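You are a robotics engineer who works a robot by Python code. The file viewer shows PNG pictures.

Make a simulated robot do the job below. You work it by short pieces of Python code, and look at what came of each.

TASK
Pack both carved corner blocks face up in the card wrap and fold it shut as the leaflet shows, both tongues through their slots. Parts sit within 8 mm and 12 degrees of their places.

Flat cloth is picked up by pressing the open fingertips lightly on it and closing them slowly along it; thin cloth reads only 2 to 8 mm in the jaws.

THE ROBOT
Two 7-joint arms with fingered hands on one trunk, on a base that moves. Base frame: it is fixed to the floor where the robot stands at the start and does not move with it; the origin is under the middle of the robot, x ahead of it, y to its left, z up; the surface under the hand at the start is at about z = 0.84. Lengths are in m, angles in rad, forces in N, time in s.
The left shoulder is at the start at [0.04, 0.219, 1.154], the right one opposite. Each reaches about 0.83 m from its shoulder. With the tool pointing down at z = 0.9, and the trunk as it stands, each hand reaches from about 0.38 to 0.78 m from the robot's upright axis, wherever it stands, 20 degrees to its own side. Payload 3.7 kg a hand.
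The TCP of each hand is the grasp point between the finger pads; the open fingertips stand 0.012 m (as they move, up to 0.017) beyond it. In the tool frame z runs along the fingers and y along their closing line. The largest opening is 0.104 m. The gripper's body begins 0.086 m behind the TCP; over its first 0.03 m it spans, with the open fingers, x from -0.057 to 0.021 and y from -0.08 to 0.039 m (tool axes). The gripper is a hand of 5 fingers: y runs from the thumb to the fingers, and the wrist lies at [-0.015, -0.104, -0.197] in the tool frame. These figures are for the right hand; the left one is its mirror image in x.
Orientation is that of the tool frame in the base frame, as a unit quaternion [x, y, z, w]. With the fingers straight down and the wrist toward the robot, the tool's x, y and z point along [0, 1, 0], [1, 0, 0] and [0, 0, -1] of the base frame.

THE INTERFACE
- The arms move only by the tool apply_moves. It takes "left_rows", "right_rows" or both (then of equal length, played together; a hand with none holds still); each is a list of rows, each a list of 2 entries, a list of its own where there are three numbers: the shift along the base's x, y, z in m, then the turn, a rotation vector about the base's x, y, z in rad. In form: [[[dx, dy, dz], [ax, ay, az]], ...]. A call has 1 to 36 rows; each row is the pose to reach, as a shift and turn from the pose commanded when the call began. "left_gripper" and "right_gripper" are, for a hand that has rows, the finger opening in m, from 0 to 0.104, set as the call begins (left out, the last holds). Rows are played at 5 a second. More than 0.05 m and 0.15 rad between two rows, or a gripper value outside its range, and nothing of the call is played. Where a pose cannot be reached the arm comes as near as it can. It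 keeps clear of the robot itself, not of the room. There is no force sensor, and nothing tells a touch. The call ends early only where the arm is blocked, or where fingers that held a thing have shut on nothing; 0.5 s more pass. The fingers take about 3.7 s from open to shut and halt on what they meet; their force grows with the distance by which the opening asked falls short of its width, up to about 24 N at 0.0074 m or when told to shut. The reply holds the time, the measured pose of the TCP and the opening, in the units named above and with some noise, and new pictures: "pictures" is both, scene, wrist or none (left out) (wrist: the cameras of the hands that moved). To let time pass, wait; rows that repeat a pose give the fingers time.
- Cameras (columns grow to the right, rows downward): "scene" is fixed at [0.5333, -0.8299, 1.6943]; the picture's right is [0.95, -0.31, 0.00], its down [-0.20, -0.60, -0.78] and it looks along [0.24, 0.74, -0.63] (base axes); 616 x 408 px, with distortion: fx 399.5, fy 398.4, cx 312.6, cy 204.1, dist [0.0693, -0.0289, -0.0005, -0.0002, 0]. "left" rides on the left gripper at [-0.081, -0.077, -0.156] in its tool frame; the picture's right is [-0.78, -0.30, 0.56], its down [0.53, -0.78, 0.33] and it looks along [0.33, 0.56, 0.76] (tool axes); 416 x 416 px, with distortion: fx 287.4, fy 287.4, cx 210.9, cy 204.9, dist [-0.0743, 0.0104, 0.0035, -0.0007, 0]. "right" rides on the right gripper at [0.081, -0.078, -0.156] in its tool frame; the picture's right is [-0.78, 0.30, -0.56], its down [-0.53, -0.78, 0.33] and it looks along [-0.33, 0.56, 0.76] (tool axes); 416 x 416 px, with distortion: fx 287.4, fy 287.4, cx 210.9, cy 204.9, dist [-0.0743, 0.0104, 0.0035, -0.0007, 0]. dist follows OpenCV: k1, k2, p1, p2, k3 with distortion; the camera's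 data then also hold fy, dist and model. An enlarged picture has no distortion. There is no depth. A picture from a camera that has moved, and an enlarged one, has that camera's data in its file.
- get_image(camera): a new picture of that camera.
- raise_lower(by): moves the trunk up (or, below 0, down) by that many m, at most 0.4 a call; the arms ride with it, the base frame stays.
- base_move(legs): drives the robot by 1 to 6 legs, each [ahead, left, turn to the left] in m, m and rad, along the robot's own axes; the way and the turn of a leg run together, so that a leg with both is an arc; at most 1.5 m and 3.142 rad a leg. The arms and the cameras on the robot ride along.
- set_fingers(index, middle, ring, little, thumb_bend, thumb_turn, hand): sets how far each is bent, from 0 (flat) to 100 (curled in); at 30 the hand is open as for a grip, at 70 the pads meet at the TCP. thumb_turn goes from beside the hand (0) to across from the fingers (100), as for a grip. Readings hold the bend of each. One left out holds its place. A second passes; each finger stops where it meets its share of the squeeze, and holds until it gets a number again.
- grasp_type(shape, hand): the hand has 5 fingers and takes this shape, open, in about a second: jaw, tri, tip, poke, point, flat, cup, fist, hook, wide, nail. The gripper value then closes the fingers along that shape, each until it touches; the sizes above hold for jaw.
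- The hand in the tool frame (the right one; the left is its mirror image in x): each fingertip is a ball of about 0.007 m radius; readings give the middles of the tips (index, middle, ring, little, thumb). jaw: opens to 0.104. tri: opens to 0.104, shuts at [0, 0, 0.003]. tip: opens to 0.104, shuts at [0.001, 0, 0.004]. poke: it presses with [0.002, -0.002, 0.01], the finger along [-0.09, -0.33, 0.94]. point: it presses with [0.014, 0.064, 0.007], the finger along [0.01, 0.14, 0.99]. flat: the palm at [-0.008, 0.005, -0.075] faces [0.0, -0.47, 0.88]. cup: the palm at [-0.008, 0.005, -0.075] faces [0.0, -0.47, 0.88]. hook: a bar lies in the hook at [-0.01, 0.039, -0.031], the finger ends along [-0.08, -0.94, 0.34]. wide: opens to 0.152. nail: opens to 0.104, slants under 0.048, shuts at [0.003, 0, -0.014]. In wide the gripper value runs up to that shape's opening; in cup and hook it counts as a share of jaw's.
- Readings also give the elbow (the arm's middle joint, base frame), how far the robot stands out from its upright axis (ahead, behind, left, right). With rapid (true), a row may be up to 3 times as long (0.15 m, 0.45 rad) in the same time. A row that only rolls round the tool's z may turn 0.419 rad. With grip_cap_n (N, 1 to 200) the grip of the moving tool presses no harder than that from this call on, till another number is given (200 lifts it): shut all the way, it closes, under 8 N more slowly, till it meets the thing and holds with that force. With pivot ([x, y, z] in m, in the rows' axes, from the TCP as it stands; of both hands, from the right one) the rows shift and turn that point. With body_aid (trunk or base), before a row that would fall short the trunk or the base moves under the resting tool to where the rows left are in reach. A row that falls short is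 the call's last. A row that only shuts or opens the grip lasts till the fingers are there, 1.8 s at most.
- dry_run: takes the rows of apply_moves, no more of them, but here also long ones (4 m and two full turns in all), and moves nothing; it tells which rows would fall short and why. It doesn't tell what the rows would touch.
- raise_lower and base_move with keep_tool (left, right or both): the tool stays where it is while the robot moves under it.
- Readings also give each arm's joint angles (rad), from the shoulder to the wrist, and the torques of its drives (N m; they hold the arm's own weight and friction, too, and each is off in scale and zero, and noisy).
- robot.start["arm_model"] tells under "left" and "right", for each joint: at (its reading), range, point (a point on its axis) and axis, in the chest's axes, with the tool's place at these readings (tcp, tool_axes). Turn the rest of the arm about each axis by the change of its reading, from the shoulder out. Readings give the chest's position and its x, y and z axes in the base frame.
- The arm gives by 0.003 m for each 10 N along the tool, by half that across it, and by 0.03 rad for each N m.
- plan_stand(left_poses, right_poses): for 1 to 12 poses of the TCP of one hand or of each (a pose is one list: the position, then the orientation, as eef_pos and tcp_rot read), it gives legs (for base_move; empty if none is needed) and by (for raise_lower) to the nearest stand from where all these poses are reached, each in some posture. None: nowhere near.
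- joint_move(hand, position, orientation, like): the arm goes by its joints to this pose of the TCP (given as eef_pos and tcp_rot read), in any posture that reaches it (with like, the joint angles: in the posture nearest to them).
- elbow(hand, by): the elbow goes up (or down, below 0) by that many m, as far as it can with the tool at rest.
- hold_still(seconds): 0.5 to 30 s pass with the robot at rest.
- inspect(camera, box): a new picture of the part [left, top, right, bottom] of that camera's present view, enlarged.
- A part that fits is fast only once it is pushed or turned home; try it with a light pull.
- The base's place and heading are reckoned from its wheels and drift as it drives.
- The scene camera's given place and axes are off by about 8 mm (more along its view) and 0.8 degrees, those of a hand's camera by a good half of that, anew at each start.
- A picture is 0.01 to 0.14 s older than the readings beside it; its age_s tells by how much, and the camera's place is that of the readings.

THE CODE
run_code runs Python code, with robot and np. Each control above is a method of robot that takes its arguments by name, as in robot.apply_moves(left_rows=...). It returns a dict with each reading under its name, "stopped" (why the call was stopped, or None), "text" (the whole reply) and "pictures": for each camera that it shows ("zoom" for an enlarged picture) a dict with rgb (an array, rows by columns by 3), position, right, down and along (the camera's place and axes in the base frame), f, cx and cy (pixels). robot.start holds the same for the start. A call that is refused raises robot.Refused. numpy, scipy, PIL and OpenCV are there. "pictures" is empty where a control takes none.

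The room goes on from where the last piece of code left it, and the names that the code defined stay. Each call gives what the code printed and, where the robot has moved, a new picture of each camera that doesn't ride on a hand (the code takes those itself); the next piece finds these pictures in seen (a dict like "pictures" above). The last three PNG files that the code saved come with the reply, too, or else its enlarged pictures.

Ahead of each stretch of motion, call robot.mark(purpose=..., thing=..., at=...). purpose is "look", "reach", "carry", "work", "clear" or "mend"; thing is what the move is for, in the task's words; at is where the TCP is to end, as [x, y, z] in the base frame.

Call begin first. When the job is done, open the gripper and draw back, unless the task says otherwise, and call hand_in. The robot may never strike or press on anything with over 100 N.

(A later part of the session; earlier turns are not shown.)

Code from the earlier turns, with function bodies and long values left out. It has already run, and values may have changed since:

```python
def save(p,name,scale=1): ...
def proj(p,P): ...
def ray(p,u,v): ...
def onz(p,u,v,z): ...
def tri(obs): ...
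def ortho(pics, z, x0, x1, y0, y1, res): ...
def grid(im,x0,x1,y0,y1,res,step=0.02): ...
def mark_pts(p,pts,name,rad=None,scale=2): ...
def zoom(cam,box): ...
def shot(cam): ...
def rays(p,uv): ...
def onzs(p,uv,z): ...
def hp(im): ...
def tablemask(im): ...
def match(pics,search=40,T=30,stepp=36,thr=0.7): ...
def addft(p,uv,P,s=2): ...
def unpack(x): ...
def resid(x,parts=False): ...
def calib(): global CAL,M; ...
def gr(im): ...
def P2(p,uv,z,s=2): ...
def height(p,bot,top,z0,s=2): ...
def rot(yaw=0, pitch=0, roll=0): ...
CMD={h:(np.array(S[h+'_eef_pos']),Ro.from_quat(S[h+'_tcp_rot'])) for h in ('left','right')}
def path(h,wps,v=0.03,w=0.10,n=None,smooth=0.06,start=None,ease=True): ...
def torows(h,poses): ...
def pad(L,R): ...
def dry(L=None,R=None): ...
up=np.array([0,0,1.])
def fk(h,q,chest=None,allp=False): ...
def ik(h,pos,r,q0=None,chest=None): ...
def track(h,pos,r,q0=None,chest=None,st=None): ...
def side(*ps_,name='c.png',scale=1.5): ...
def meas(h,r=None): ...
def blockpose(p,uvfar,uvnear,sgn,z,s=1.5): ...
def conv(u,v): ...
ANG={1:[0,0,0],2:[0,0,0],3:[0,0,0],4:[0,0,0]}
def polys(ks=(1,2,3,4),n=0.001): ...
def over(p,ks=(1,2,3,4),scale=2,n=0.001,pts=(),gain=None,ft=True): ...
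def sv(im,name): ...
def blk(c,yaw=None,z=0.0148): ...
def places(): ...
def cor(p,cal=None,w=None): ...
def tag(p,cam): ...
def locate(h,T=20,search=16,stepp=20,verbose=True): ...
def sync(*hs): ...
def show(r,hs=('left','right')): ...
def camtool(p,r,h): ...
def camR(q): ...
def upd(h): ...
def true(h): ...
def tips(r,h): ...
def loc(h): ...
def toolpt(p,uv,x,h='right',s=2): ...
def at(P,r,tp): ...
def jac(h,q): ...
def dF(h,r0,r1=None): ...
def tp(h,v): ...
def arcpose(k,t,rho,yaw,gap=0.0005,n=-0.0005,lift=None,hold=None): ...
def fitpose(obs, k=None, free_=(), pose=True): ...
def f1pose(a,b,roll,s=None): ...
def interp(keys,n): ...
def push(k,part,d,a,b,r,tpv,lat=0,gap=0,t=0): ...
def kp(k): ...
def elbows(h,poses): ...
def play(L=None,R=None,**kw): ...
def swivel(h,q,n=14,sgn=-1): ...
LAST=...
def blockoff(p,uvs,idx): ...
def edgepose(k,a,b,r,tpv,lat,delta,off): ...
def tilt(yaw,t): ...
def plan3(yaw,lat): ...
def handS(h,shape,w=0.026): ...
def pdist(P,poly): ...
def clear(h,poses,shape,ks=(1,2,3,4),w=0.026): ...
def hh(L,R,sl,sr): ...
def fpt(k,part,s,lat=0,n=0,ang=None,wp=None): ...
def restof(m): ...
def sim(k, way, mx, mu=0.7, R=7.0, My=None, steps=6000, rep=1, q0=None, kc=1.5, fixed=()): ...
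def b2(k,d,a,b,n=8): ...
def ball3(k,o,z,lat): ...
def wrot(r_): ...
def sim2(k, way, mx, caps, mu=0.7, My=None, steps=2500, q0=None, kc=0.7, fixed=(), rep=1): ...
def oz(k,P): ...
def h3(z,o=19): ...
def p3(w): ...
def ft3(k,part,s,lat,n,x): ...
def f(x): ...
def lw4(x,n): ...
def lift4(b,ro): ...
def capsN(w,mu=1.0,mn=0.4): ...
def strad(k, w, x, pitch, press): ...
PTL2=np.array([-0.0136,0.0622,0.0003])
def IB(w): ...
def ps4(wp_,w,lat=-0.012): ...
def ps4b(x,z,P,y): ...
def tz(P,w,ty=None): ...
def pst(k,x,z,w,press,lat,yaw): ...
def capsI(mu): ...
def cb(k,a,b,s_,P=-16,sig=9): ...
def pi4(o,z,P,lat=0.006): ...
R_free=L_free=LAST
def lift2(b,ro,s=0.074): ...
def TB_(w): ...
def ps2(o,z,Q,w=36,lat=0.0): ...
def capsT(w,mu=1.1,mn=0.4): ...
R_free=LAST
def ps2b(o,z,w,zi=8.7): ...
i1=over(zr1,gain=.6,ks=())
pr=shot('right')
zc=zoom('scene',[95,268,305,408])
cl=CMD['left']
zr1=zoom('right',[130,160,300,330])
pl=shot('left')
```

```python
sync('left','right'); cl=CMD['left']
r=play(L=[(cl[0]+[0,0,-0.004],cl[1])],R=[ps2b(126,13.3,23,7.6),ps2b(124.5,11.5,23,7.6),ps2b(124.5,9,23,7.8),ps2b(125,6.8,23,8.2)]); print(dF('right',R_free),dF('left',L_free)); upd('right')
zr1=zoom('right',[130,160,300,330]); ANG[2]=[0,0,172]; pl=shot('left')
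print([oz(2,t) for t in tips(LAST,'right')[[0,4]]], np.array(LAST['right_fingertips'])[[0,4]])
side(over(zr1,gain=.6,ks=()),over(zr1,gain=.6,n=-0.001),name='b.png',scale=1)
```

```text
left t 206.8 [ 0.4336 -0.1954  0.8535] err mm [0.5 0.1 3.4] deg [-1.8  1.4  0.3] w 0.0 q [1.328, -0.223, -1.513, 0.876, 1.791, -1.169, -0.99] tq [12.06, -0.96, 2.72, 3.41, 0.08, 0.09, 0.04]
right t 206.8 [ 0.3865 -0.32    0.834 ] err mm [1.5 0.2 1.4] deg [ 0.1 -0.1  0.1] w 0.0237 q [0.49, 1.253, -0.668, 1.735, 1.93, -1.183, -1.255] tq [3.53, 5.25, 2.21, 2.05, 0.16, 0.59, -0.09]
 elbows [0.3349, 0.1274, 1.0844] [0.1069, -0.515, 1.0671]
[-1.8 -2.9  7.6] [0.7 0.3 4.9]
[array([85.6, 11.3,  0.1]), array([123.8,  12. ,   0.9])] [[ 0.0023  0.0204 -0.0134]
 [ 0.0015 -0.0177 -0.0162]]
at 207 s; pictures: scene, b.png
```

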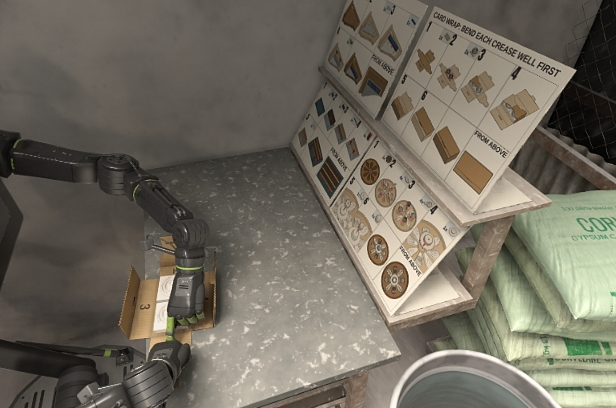

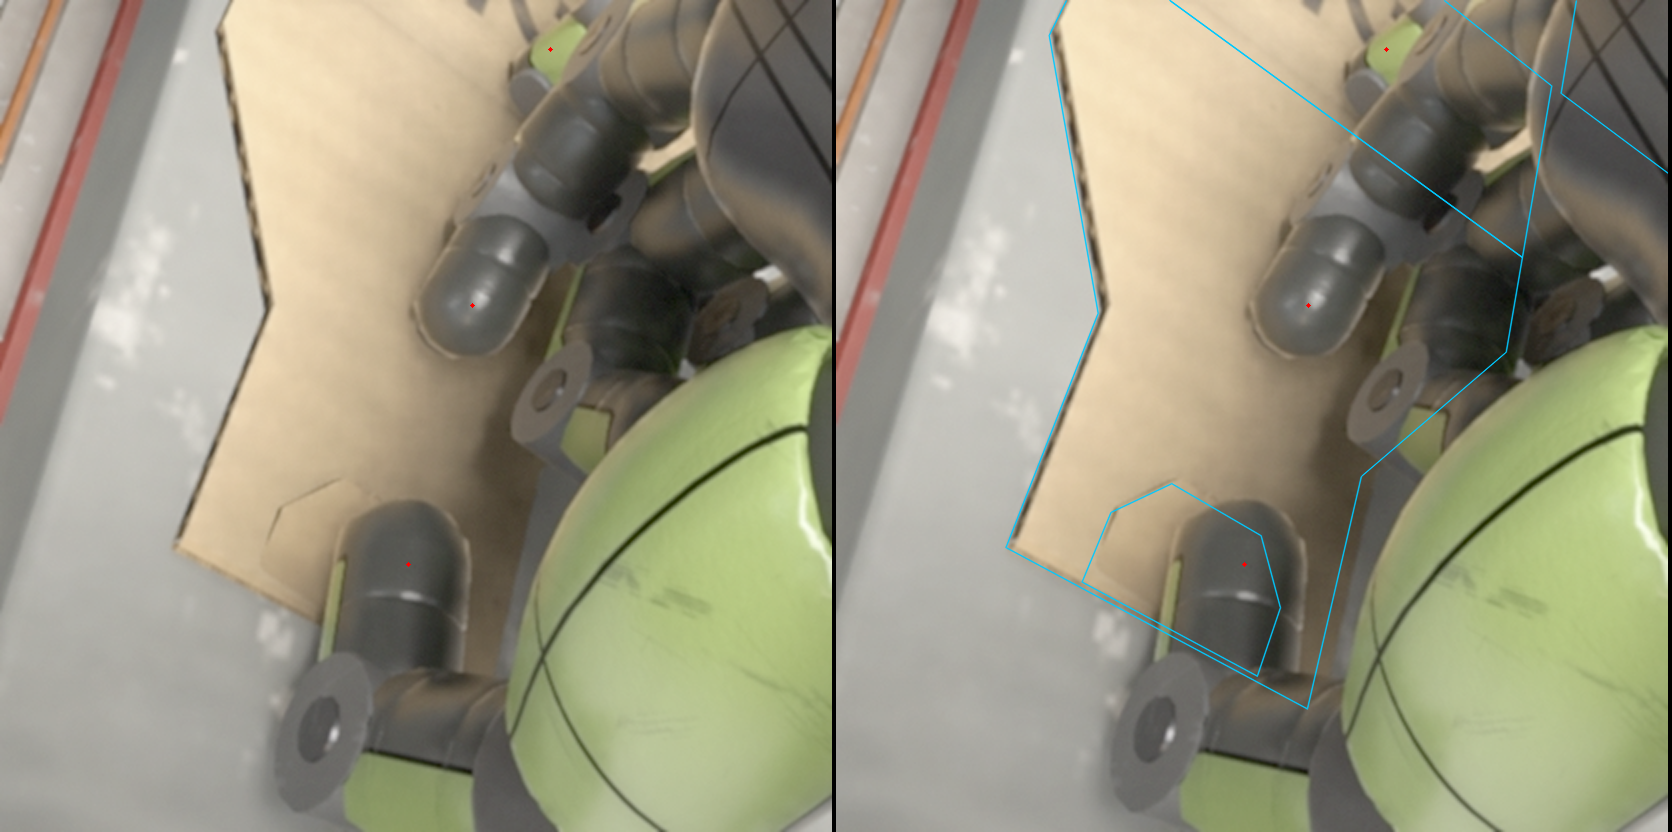

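```python
T60=np.array([-0.0003,-0.038,0.0018])
def pt2(o,z,P,lat=0.0): return at(ball3(2,o,z,lat),wrot(rot(90,P)),T60)
ex=fpt(4,0,1,0,0,[0,0,0])-fpt(4,0,0,0,0,[0,0,0]); ey=np.cross(up,ex)
c1=CMD['right']; E=pt2(147,28,15)
Rp=[(c1[0]-0.002*ey+[0,0,0.009],c1[1]),(c1[0]-0.007*ey+[0,0,0.016],c1[1])]; Rp+=path('right',[(c1[0]-0.010*ey+[0,0,0.030],wrot(rot(90,6))),E],n=6,start=Rp[-1],ease=False)
def pl1(o,z,P,lat=0.0,yaw=-90): return at(ball3(1,o,z,lat),wrot(rot(yaw,P)),PTL2)
c0=CMD['left']; L1=pl1(54,12,12)
Lp=path('left',[(c0[0]+[0,0,0.03]+0.004*ey,c0[1]),pl1(-140,75,-3,0.025,-102),pl1(-20,100,2,0.05,-96),pl1(52,95,7,0.05,-92),pl1(66,50,11,0.012),L1],n=20,smooth=0.04)
ANG[2]=[0,10,92]; clear('left',Lp,'point',ks=(1,4)); hh(Lp,Rp,'point','nail'); print(elbows('left',Lp)[0][[0,10,15,-1]],elbows('right',Rp)[0][-1]); dry(Lp,Rp)
```

```text
clear 1 [96, 98, 102, 99, 94, 84, 61, 40, 26, 23, 18, 18, 18, 17, 15, 18, 17, 13, 10, 9]
 clear 4 [22, 24, 25, 26, 24, 26, 29, 31, 42, 45, 47, 55, 62, 75, 88, 81, 74, 69, 66, 66]
 clear tab [0, 8, 21, 37, 51, 64, 72, 77, 82, 87, 91, 91, 89, 82, 67, 49, 31, 16, 8, 5]
 hands [21, 27, 36, 50, 72, 96, 121, 147, 173, 198, 223, 248, 272, 291, 298, 303, 303, 302, 301, 301]
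[[0.334  0.126  1.0876]
 [0.3362 0.3111 1.106 ]
 [0.2774 0.4027 1.0639]
 [0.264  0.4064 1.0404]] [ 0.0904 -0.5259  1.079 ]
every row is in reach
left fingertips at the last pose, as now bent (base frame): [[0.429, 0.01, 0.854], [0.463, 0.088, 0.893], [0.479, 0.09, 0.897], [0.491, 0.09, 0.901], [0.431, 0.048, 0.873]]
right fingertips at the last pose, as now bent (base frame): [[0.383, -0.308, 0.896], [0.389, -0.34, 0.923], [0.405, -0.348, 0.93], [0.415, -0.352, 0.936], [0.378, -0.345, 0.889]]
at 207 s; pictures: scene
```

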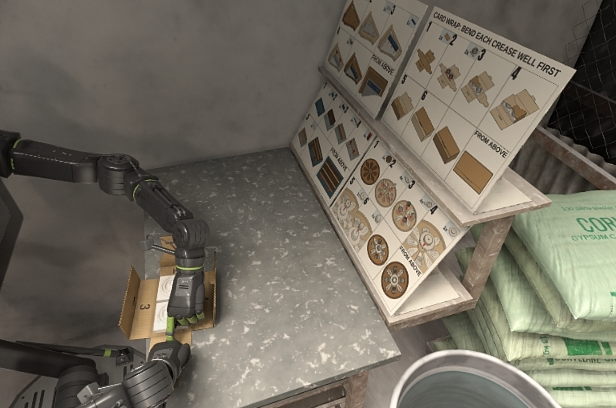

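```python
def pl1(o,z,P,lat=0.0,yaw=-95): return at(ball3(1,o,z,lat),wrot(rot(yaw,P)),PTL2)
L1=pl1(55,13,12)
Lp=path('left',[(c0[0]+[0,0,0.03]+0.004*ey,c0[1]),pl1(-140,75,-3,0.025,-103),pl1(-20,100,2,0.05,-99),pl1(52,95,7,0.05,-96),pl1(65,50,11,0.012),L1],n=20,smooth=0.04)
robot.mark(purpose='reach',thing='flap 2, with the left hand behind flap 1',at=E[0].tolist())
r=play(L=Lp,R=Rp,rg=0.06); loc('right'); loc('left'); R_free=L_free=LAST
zc=zoom('scene',[95,230,305,370]); pl=shot('left'); pr=shot('right')
sv(over(zc,pts=places()),'a.png'); side(over(pl,gain=.7),over(pr,gain=.7),name='b.png',scale=1)
print([oz(2,t) for t in tips(LAST,'right')[[0,4]]],oz(1,tips(LAST,'left')[0]), np.array(LAST['right_fingertips'])[[0,4]])
```

```text
left t 211.2 [0.4545 0.0718 0.8402] err mm [0.8 0.7 0.3] deg [-1.5  0.6 -0.1] w 0.0959 q [1.065, 0.644, -1.255, 1.44, 2.009, -1.14, -1.26] tq [12.87, 3.97, 5.16, 4.76, 0.77, 0.31, 0.18]
right t 211.2 [ 0.3835 -0.3245  0.8796] err mm [1.  0.8 0.4] deg [-0.2 -0.   0. ] w 0.0602 q [0.412, 1.326, -0.565, 1.681, 2.229, -1.211, -1.433] tq [4.85, 8.73, 4.11, 2.01, 0.97, 0.22, -0.06]
 elbows [0.275, 0.3952, 1.0293] [0.0901, -0.5239, 1.0794]
right locate n 111 mm [ 2.3 -1.3 -1.1] deg [ 0.04 -0.06 -0.1 ] med res 0.46
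right t 211.2 [ 0.3842 -0.324   0.8779] err mm [ 1.7  1.3 -1.2] deg [-0.2 -0.2  0.1] w 0.0602 q [0.412, 1.326, -0.565, 1.681, 2.229, -1.211, -1.433] tq [4.85, 8.73, 4.11, 2.01, 0.97, 0.22, -0.06]
 tips [[0.3886, -0.2901, 0.8924], [0.3793, -0.3627, 0.8739]]
left locate n 13 mm [1.1 2.2 0.8] deg [-0.88  0.26 -0.41] med res 0.11
left t 211.2 [0.4556 0.0713 0.839 ] err mm [ 1.8  0.2 -0.9] deg [-2.3  0.9 -0.3] w 0.0959 q [1.065, 0.644, -1.255, 1.44, 2.009, -1.14, -1.26] tq [12.87, 3.97, 5.16, 4.76, 0.77, 0.31, 0.18]
 tips [[0.4289, 0.0162, 0.8545], [0.4337, 0.0519, 0.8728]]
[array([75.1, 52.8,  1.2]), array([148.3,  34.4,   1.4])] [56.8 15.   1.4] [[-0.0001  0.0367 -0.0053]
 [-0.0001 -0.0387 -0.0061]]
at 211 s; pictures: scene, a.png, b.png
```

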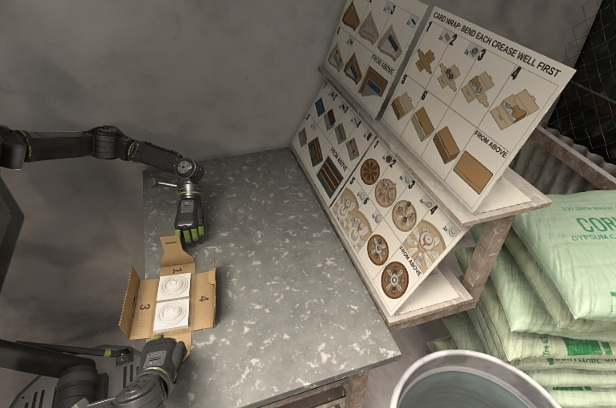

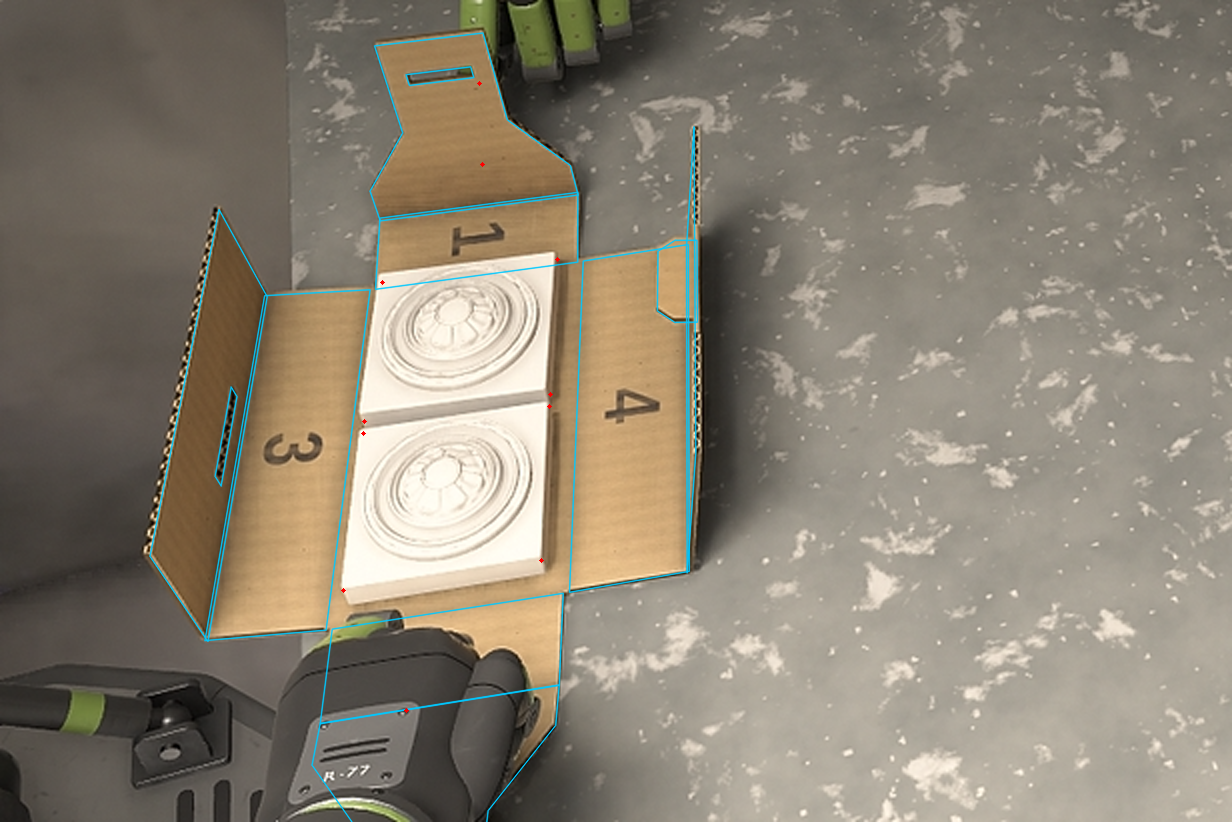

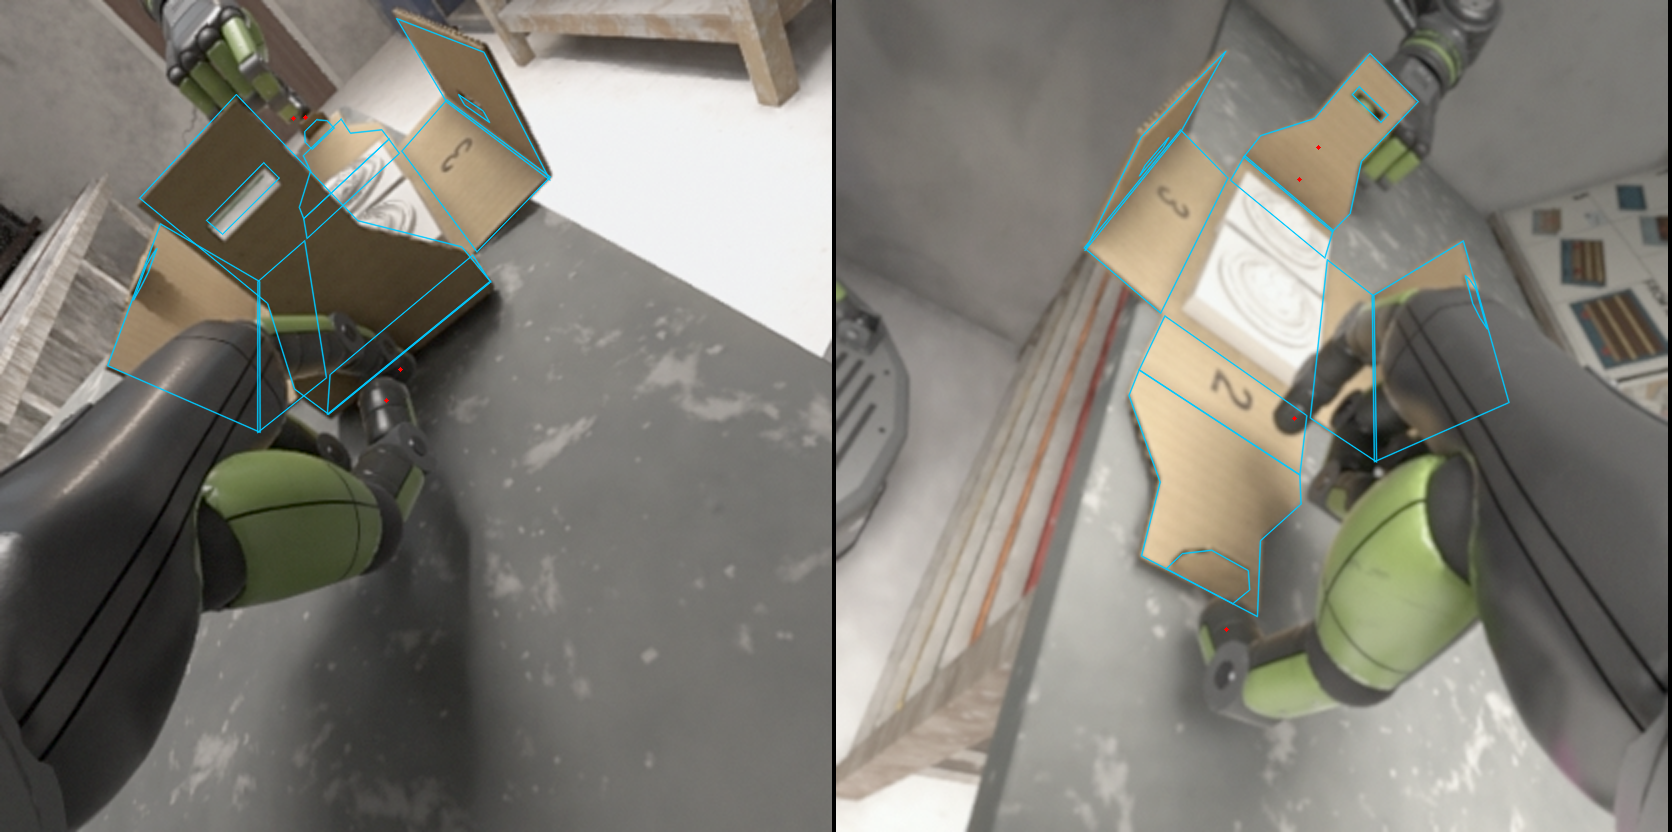

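```python
locate('left',stepp=10); upd('left'); locate('right',stepp=14); upd('right')
print([oz(2,t) for t in tips(LAST,'right')[[0,4]]],oz(1,tips(LAST,'left')[0]))
def sync2(*hs):
    for h in hs: CMD[h]=true(h)
def capsT2(mu,sl=35,z0=6,y0=38.7):
    S=np.radians(sl); a=np.array([np.sin(S),np.cos(S)]); d=np.array([np.cos(S),-np.sin(S)])
    return [((0,0),tuple(23*a),7.7,mu),(tuple(23*a),tuple(23*a+[-5,32]),9.5,mu),(tuple(-6.5*a+7.3*d),tuple(1*a+7.3*d),0.5,0.4),((-y0-4,31-z0),(-y0-33,30-z0),9,mu),((-2*y0+2,0),(-2*y0-8,25),7,mu)]
way2=[(141,9.5,-15),(134,9.7,-15),cb(2,4,13,1,-15,30),cb(2,8,24,3,-15,30),cb(2,12,37,3,-15,25),(*b2(2,82,13,56),-15)]
way2b=[(*b2(2,78,13,56),-15),(*b2(2,70,10,84),-15),(*b2(2,62,3,108),-15),(*b2(2,54,0,130),-15),(*b2(2,46,0,149),-15)]
print(np.round(way2+way2b,1))
for mu in (1.2,0.7):
    q,mx=sim3(2,way2,[10,35,163],capsT2(mu),kc=0.5,steps=1500,q0=[0,10,92])
    sim3(2,way2b,mx,capsT2(mu,8,-1.6,43),kc=0.5,steps=1500,q0=list(np.degrees(q)))
```

```text
left locate n 103 mm [0.9 1.8 0.6] deg [-0.1   0.05  0.  ] med res 0.07
right locate n 485 mm [ 2.2 -1.4 -1.1] deg [ 0.04 -0.07 -0.11] med res 0.47
[array([75.2, 52.8,  1.2]), array([148.3,  34.3,   1.3])] [56.1 14.   1.6]
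[[141.    9.5 -15. ]
 [134.    9.7 -15. ]
 [129.9  22.5 -15. ]
 [118.6  45.  -15. ]
 [101.7  68.2 -15. ]
 [ 77.5  83.1 -15. ]
 [ 76.1  79.3 -15. ]
 [ 44.2  77.6 -15. ]
 [ 26.9  62.9 -15. ]
 [ 13.1  46.5 -15. ]
 [  6.4  30.5 -15. ]]
(134,10,-15) ang [-0. 10. 90.] H=0.8/0.8 V=-0.1/0.0  [c0 l1 ball s=89 N=0.3 f=1.2] [c0 l2 ball s=0 N=0.3 f=1.2]
(130,22,-15) ang [ 1. 17. 89.] H=1.4/1.4 V=-0.3/0.4  [c0 l1 ball s=89 N=0.5 f=1.2] [c0 l2 ball s=0 N=0.5 f=1.2]
(119,45,-15) ang [ 6. 26. 88.] H=1.3/2.3 V=0.0/0.6  [c0 l1 ball s=89 N=0.3 f=1.2] [c0 l1 end s=0 N=0.3 f=0.9] [c0 l2 ball s=0 N=0.3 f=1.2]
(102,68,-15) ang [14. 34. 92.] H=1.4/3.6 V=-0.2/0.9  [c0 l1 ball s=86 N=0.9 f=1.2]
(77,83,-15) ang [13. 55. 92.] H=1.0/2.6 V=-0.5/0.2  [c0 l1 ball s=83 N=0.7 f=1.2]
  => ang [13. 55. 92.] max [ 20.  55. 163.]
(44,78,-15) ang [ 4. 89. 92.] H=0.8/36.4 V=-1.0/15.0  [c0 l1 ball s=75 N=0.8 f=1.2]
(27,63,-15) ang [ -0. 110.  92.] H=0.5/0.9 V=-1.2/0.0  [c0 l1 ball s=65 N=0.8 f=1.2]
(13,47,-15) ang [ -0. 130.  92.] H=0.0/0.6 V=-1.5/0.0  [c0 l1 ball s=55 N=1.0 f=1.2]
(6,31,-15) ang [ -0. 149.  92.] H=-0.6/0.0 V=-1.6/0.0  [c0 l1 ball s=47 N=1.1 f=1.2]
  => ang [ -0. 149.  92.] max [ 20. 149. 163.]
(134,10,-15) ang [ 0. 11. 91.] H=0.2/0.5 V=0.1/0.1  [c0 l1 ball s=89 N=0.1 f=0.7] [c0 l2 ball s=0 N=0.1 f=0.7]
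(130,22,-15) ang [ 3. 14. 91.] H=0.5/1.0 V=0.1/0.5  [c0 l1 ball s=89 N=0.1 f=0.7] [c0 l1 end s=1 N=0.3 f=0.7] [c0 l2 ball s=0 N=0.1 f=0.7]
(119,45,-15) ang [ 9. 22. 92.] H=0.9/1.8 V=0.2/1.2  [c0 l1 end s=2 N=0.8 f=0.7]
(102,68,-15) ang [17. 30. 92.] H=1.0/1.9 V=0.1/1.2  [c0 l1 ball s=85 N=0.8 f=0.7]
(77,83,-15) ang [21. 45. 92.] H=0.9/1.9 V=-0.2/0.3  [c0 l1 ball s=79 N=0.7 f=0.7]
  => ang [21. 45. 92.] max [ 21.  45. 163.]
(44,78,-15) ang [12. 81. 92.] H=0.8/35.1 V=-0.6/15.4  [c0 l1 ball s=69 N=0.9 f=0.7]
(27,63,-15) ang [  6. 105.  92.] H=0.6/1.0 V=-0.9/0.0  [c0 l1 ball s=60 N=0.9 f=0.7]
(13,47,-15) ang [  1. 129.  92.] H=0.3/0.8 V=-1.2/0.0  [c0 l1 ball s=54 N=1.0 f=0.7]
(6,31,-15) ang [ -0. 149.  92.] H=-0.0/0.4 V=-1.3/0.0  [c0 l1 ball s=47 N=1.1 f=0.6]
  => ang [ -0. 149.  92.] max [ 21. 149. 163.]
at 211 s; pictures: 765_zoom.png, 766_zoom.png, 767_zoom.png
```

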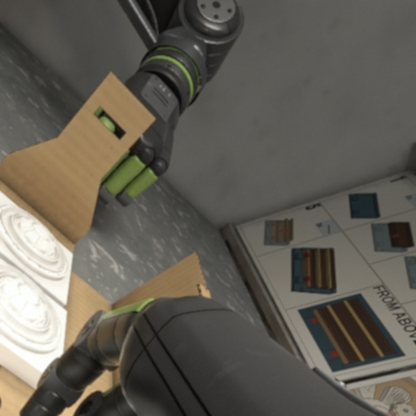

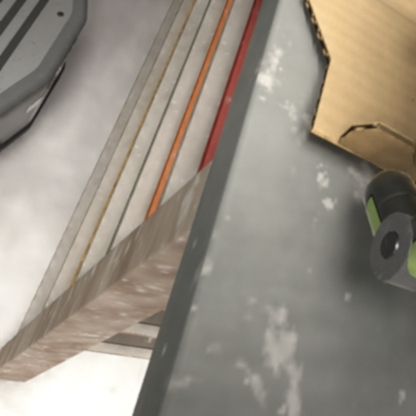

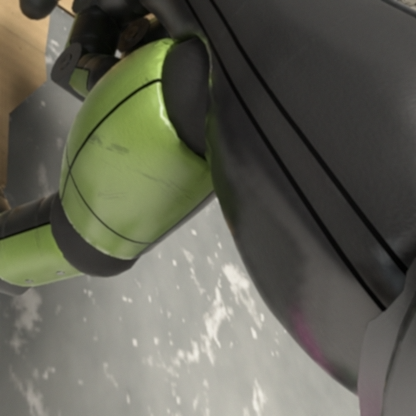

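```python
sync2('left','right'); T60=np.array([-0.0001,-0.0387,-0.0061])
Lp=path('left',[pl1(48,10.8,11)],n=4)
Rp=[pt2(146,24,15),pt2(142,13,15),pt2(138,10.3,15),pt2(134.5,10.5,15)]+[pt2(w[0],w[1],15) for w in interp([(134.5,10.5),(130,22),(118.6,44.5),(101.7,67),(78,81.5)],8)]
robot.mark(purpose='work',thing='flap 2 upper crease',at=pt2(6,31,15)[0].tolist())
r=play(L=Lp,R=Rp[:10]); print(dF('right',R_free),dF('left',L_free)); upd('right'); upd('left')
zc=zoom('scene',[95,250,305,390]); pr=shot('right'); pl=shot('left'); ANG[2]=[14,33,92]
sv(over(zc,pts=places()),'a.png'); side(over(pl,gain=.7),over(pr,gain=.7),name='b.png',scale=1)
print([oz(2,t) for t in tips(LAST,'right')[[0,4]]],oz(1,tips(LAST,'left')[0]))
```

```text
left t 213.6 [0.453  0.0635 0.8382] err mm [ 0.1 -0.9 -0.6] deg [-0.2  0.   0.2] w 0.0959 q [1.101, 0.637, -1.302, 1.471, 1.976, -1.108, -1.208] tq [13.0, 2.89, 5.39, 5.22, 1.01, 0.42, 0.19]
right t 213.6 [ 0.3882 -0.2778  0.9103] err mm [-0.8 -0.1 -0.4] deg [0.1 0.3 0. ] w 0.0602 q [0.506, 1.281, -0.562, 1.81, 2.147, -1.196, -1.215] tq [4.89, 7.95, 4.34, 2.07, 1.13, 0.61, -0.1]
 elbows [0.281, 0.3932, 1.0385] [0.1034, -0.52, 1.0758]
[-1.5 -1.8  0.3] [ 0.3  1.6 -0.3]
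[array([28.8, 85.8, -1.5]), array([101.9,  67.2,  -1.5])] [48.  13.5  1.9]
at 214 s; pictures: scene, a.png, b.png
```

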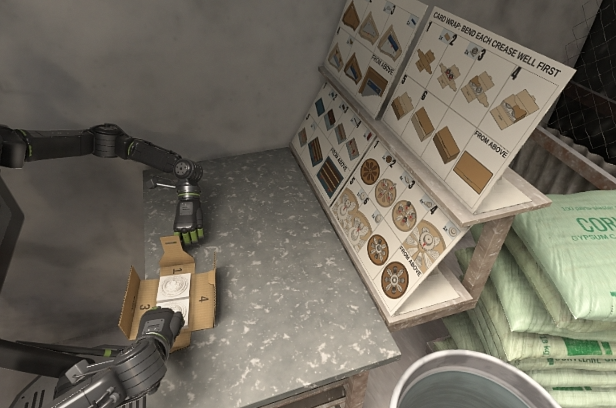

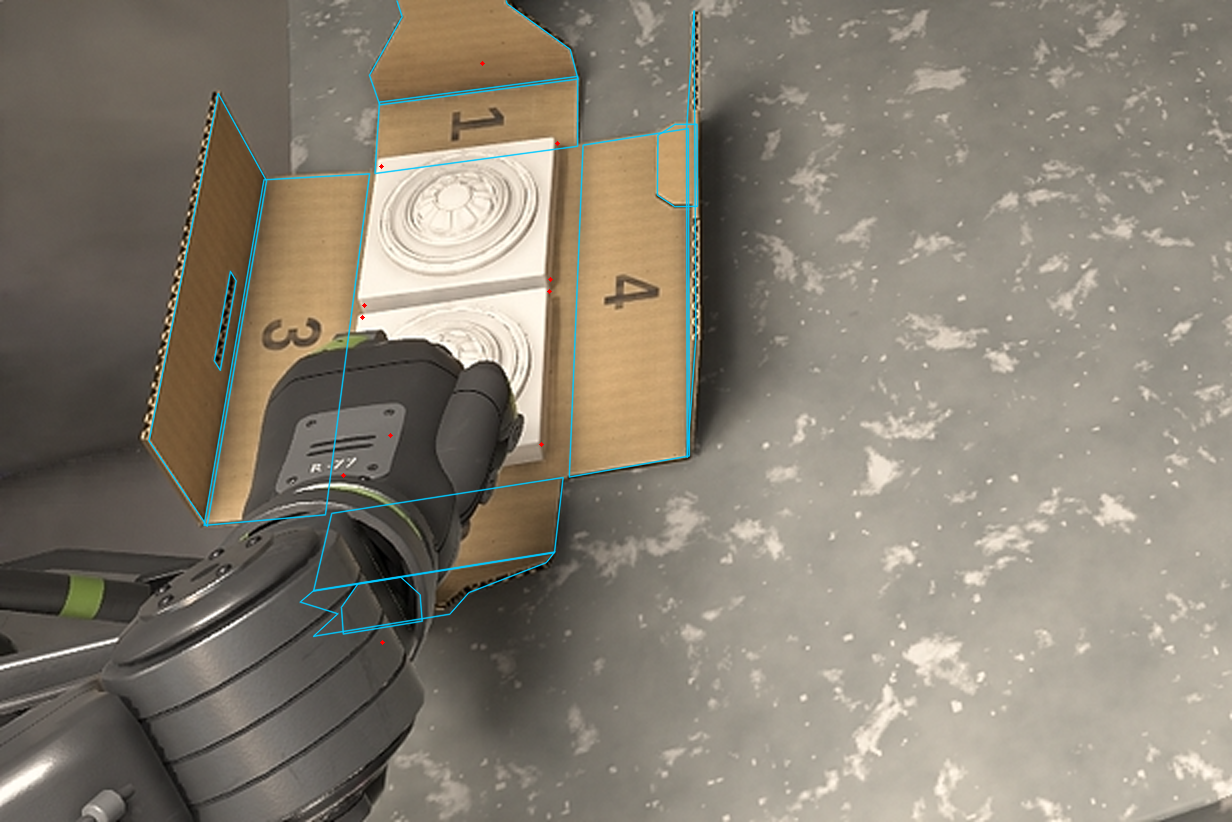

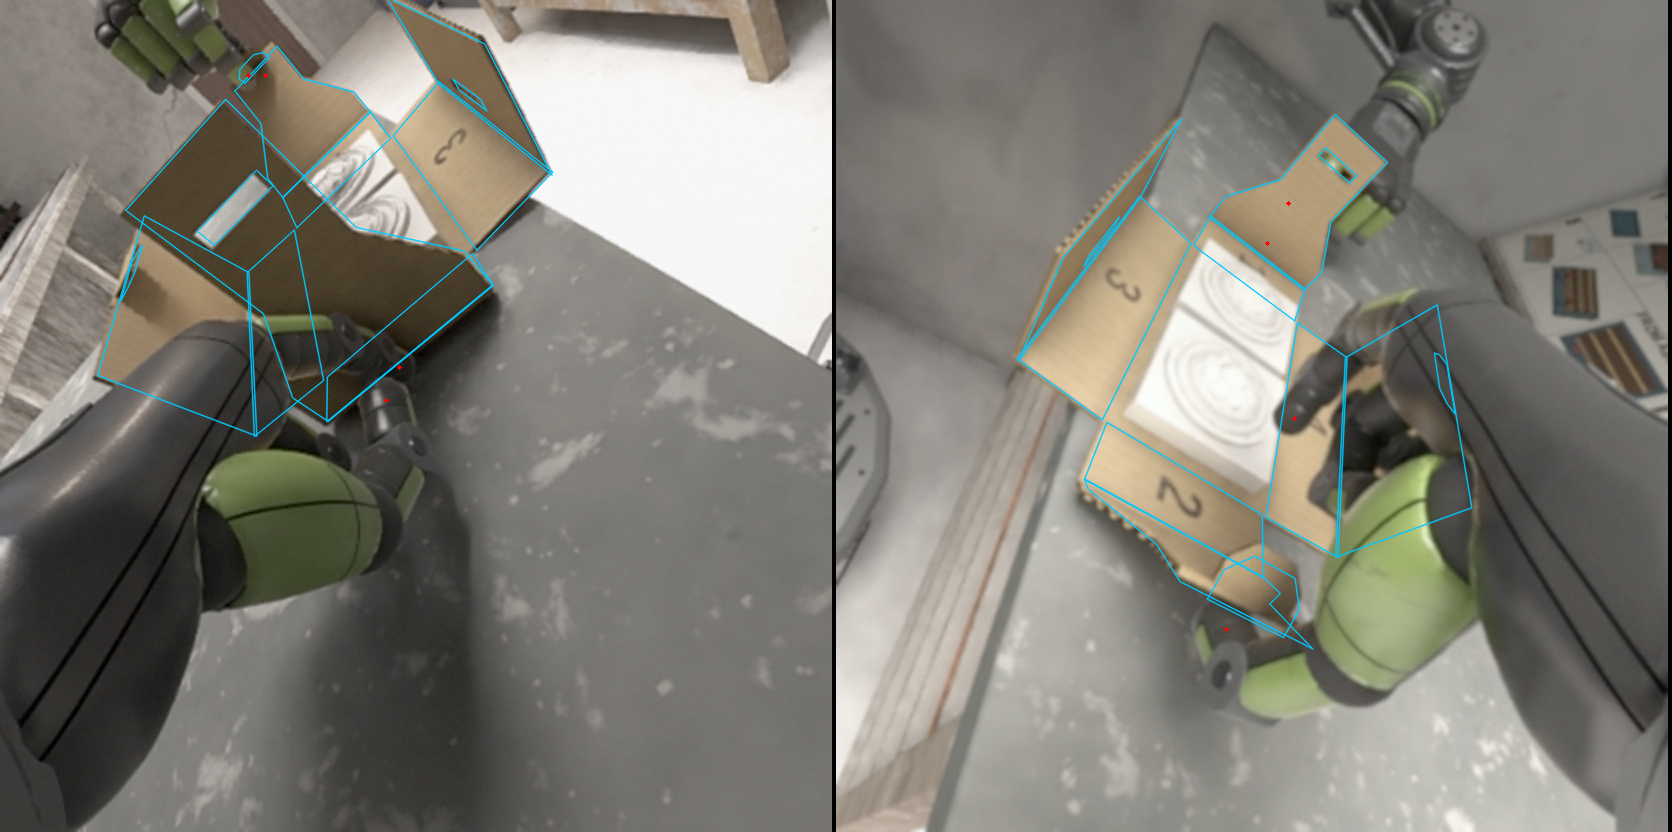

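```python
r=play(R=Rp[10:],quiet=True)
T60=np.array([-0.0003,-0.043,0.0016])
Rq=[pt2(70,77,15)]+[pt2(o,z,15) for o,z in [(56,78.5),(44,76.5),(35,70),(27,62.5),(20,54.5),(13,46),(9,38)]]
r=play(R=Rq,rg=0.07); print(dF('right',R_free),dF('left',L_free)); upd('right'); upd('left')
zc=zoom('scene',[95,250,305,390]); pr=shot('right'); pl=shot('left'); ANG[2]=[0,139,92]
sv(over(zc,pts=places()),'a.png'); side(over(pl,gain=.7),over(pr,gain=.7),name='b.png',scale=1)
print([oz(2,t) for t in tips(LAST,'right')[[0,4]]],oz(1,tips(LAST,'left')[0]))
```

```text
elbows [0.2806, 0.3911, 1.0413] [0.1162, -0.517, 1.0723]
right t 216.6 [ 0.3992 -0.1828  0.891 ] err mm [-1.9  0.8  0.8] deg [-0.1  0.4  0.1] w 0.0707 q [0.62, 1.07, -0.703, 1.908, 1.887, -1.089, -0.953] tq [6.22, 4.83, 3.49, 2.96, 0.52, 0.75, -0.04]
 elbows [0.2806, 0.3911, 1.0413] [0.1487, -0.49, 1.0313]
[-3.3 -5.4  3.8] [-0.2  0.7  0.1]
[array([-75.4,  59.2,  -2. ]), array([ 7.5, 38.6, -1.6])] [47.9 13.6  1.9]
at 217 s; pictures: scene, a.png, b.png
```

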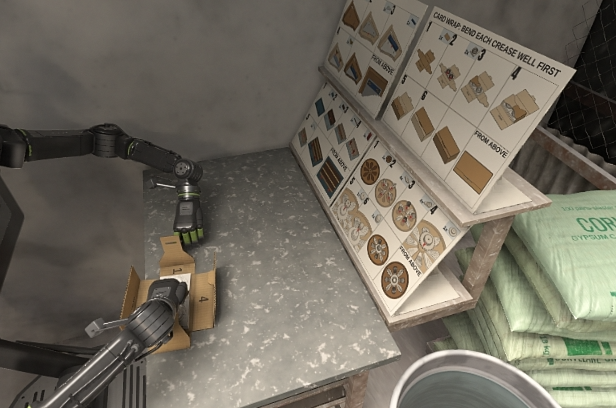

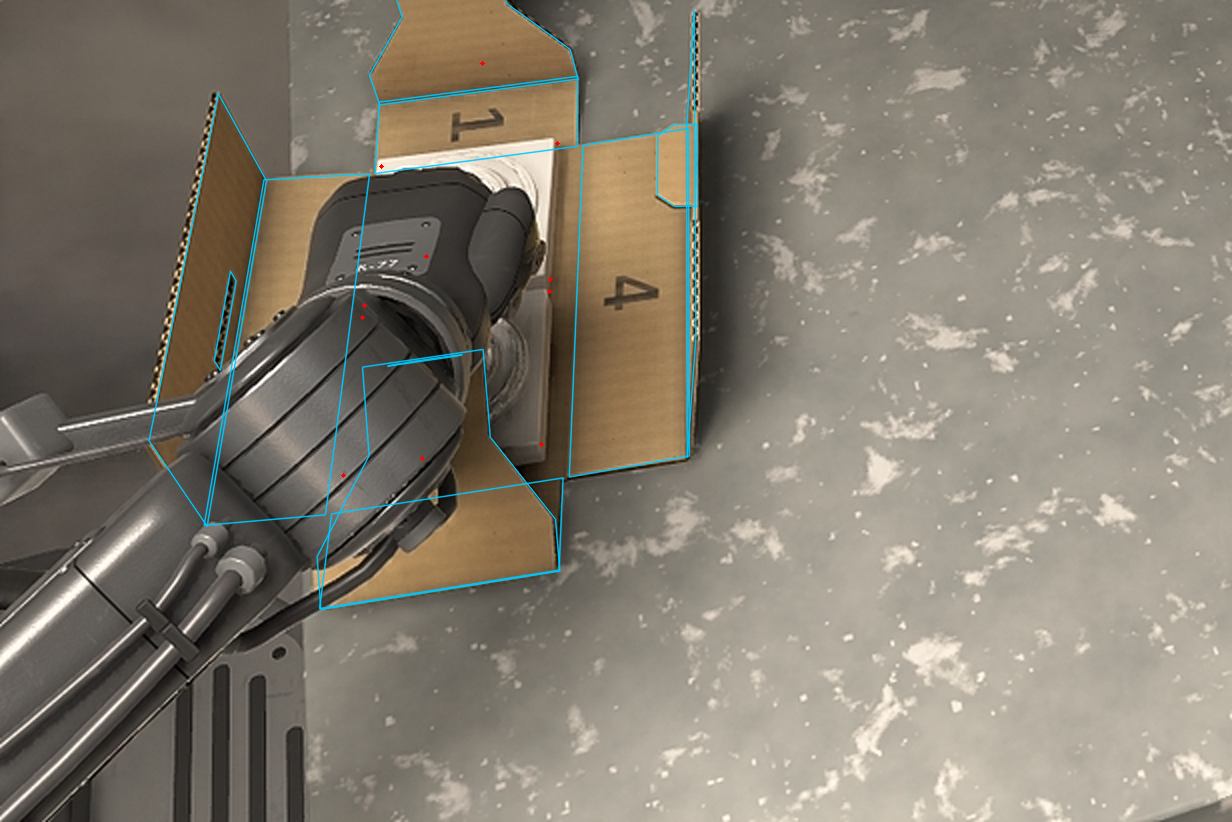

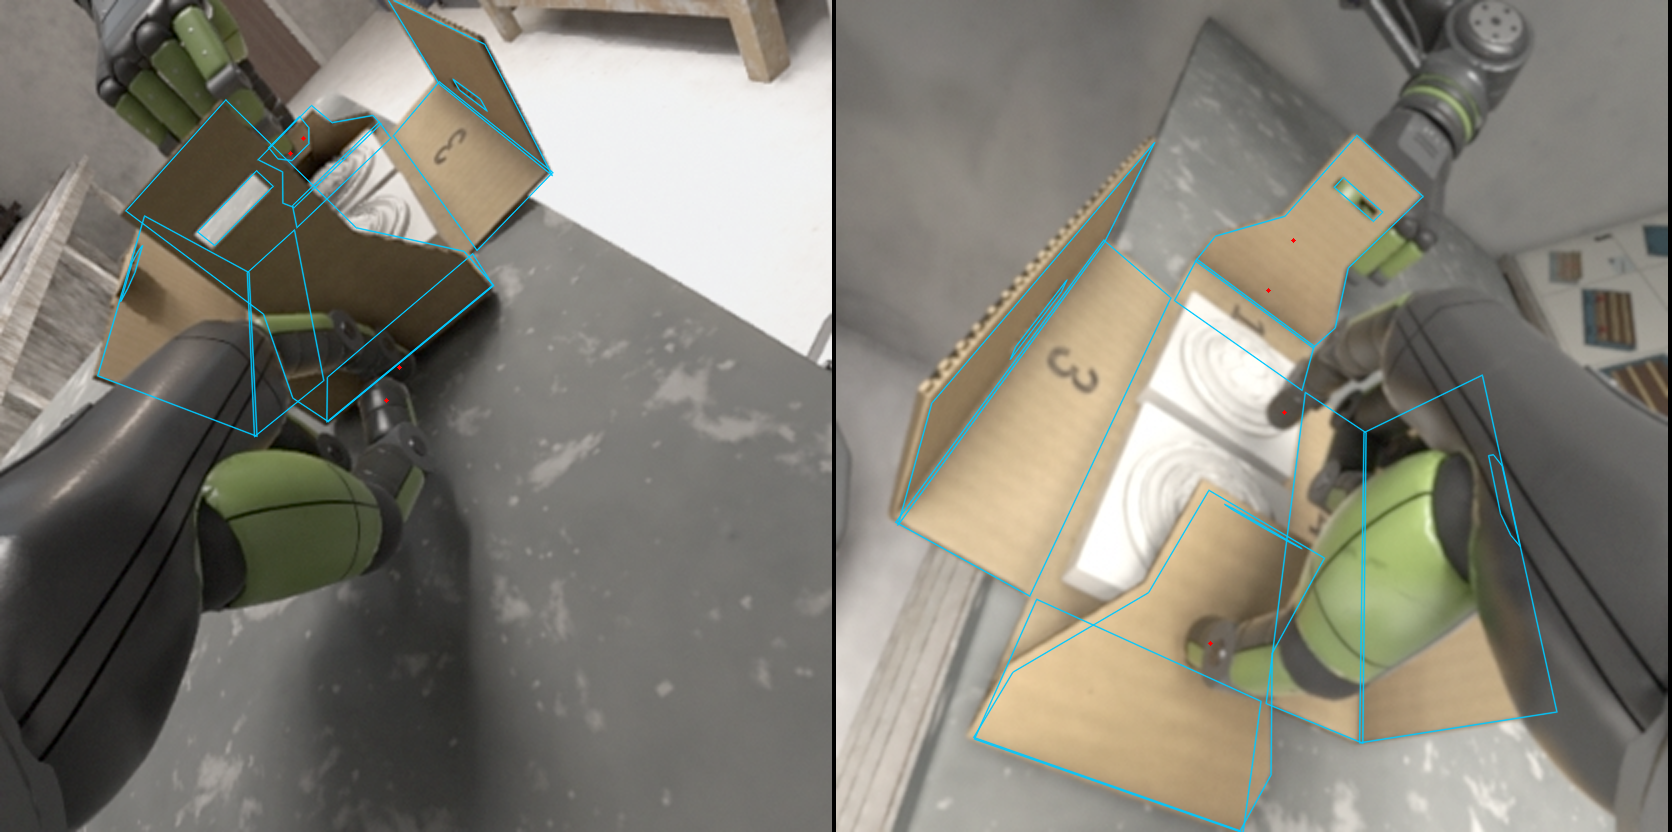

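```python
r=play(R=[pt2(7,33.5,15),pt2(5,29.8,15)],quiet=True); print(dF('right',R_free)); upd('right')
pr=shot('right'); zl=zoom('left',[110,30,230,150]); ANG[2]=[0,150,92]; i1=over(pr,gain=.7,n=-0.001); i2=over(zl,gain=.7)
print([oz(2,t) for t in tips(LAST,'right')[[0,4]]])
PTR2=PTL2*[-1,1,1]
def pr2(o,z,P=8,lat=0.0,yaw=50): return at(ball3(2,o,z,lat),wrot(rot(yaw,P)),PTR2)
Rq=[pt2(o,z,15) for o,z in [(9,36),(16,43.5),(27,51),(42,58),(60,67),(80,80)]]
H1=pr2(68,112,10,0,66); Rq+=path('right',[pt2(115,92,14),H1],n=6,start=Rq[-1],ease=False)
ANG[2]=[3,81,92]; clear('right',Rq[4:],'nail',ks=(2,),w=0.07)
robot.mark(purpose='clear',thing='flap 2',at=H1[0].tolist())
r=play(R=Rq); upd('right')
zc=zoom('scene',[95,250,305,390]); pr=shot('right')
sv(over(zc,pts=places()),'a.png'); side(i2,i1,name='b.png',scale=1); sv(over(pr,gain=.7),'c.png')
```

```text
elbows [0.2806, 0.3911, 1.0413] [0.1509, -0.489, 1.0289]
[-3.6 -6.2  6.4]
[array([-77.5,  51.1,  -0.7]), array([ 6. , 30.3, -0.2])]
 clear 2 [5, 23, 26, 28, 28, 30, 34, 40]
 clear tab [76, 89, 98, 101, 101, 102, 102, 102]
right t 220.4 [ 0.3683 -0.3435  0.9408] err mm [ 0.3 -1.2 -0.2] deg [ 0.4  0.3 -0.4] w 0.0706 q [0.394, 1.775, -0.668, 1.993, 2.428, -0.738, -1.166] tq [3.2, 8.74, 3.95, -0.03, 0.55, 0.36, -0.1]
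 elbows [0.2789, 0.3907, 1.0383] [0.0361, -0.5348, 1.2103]
at 220 s; pictures: scene, a.png, b.png, c.png
```

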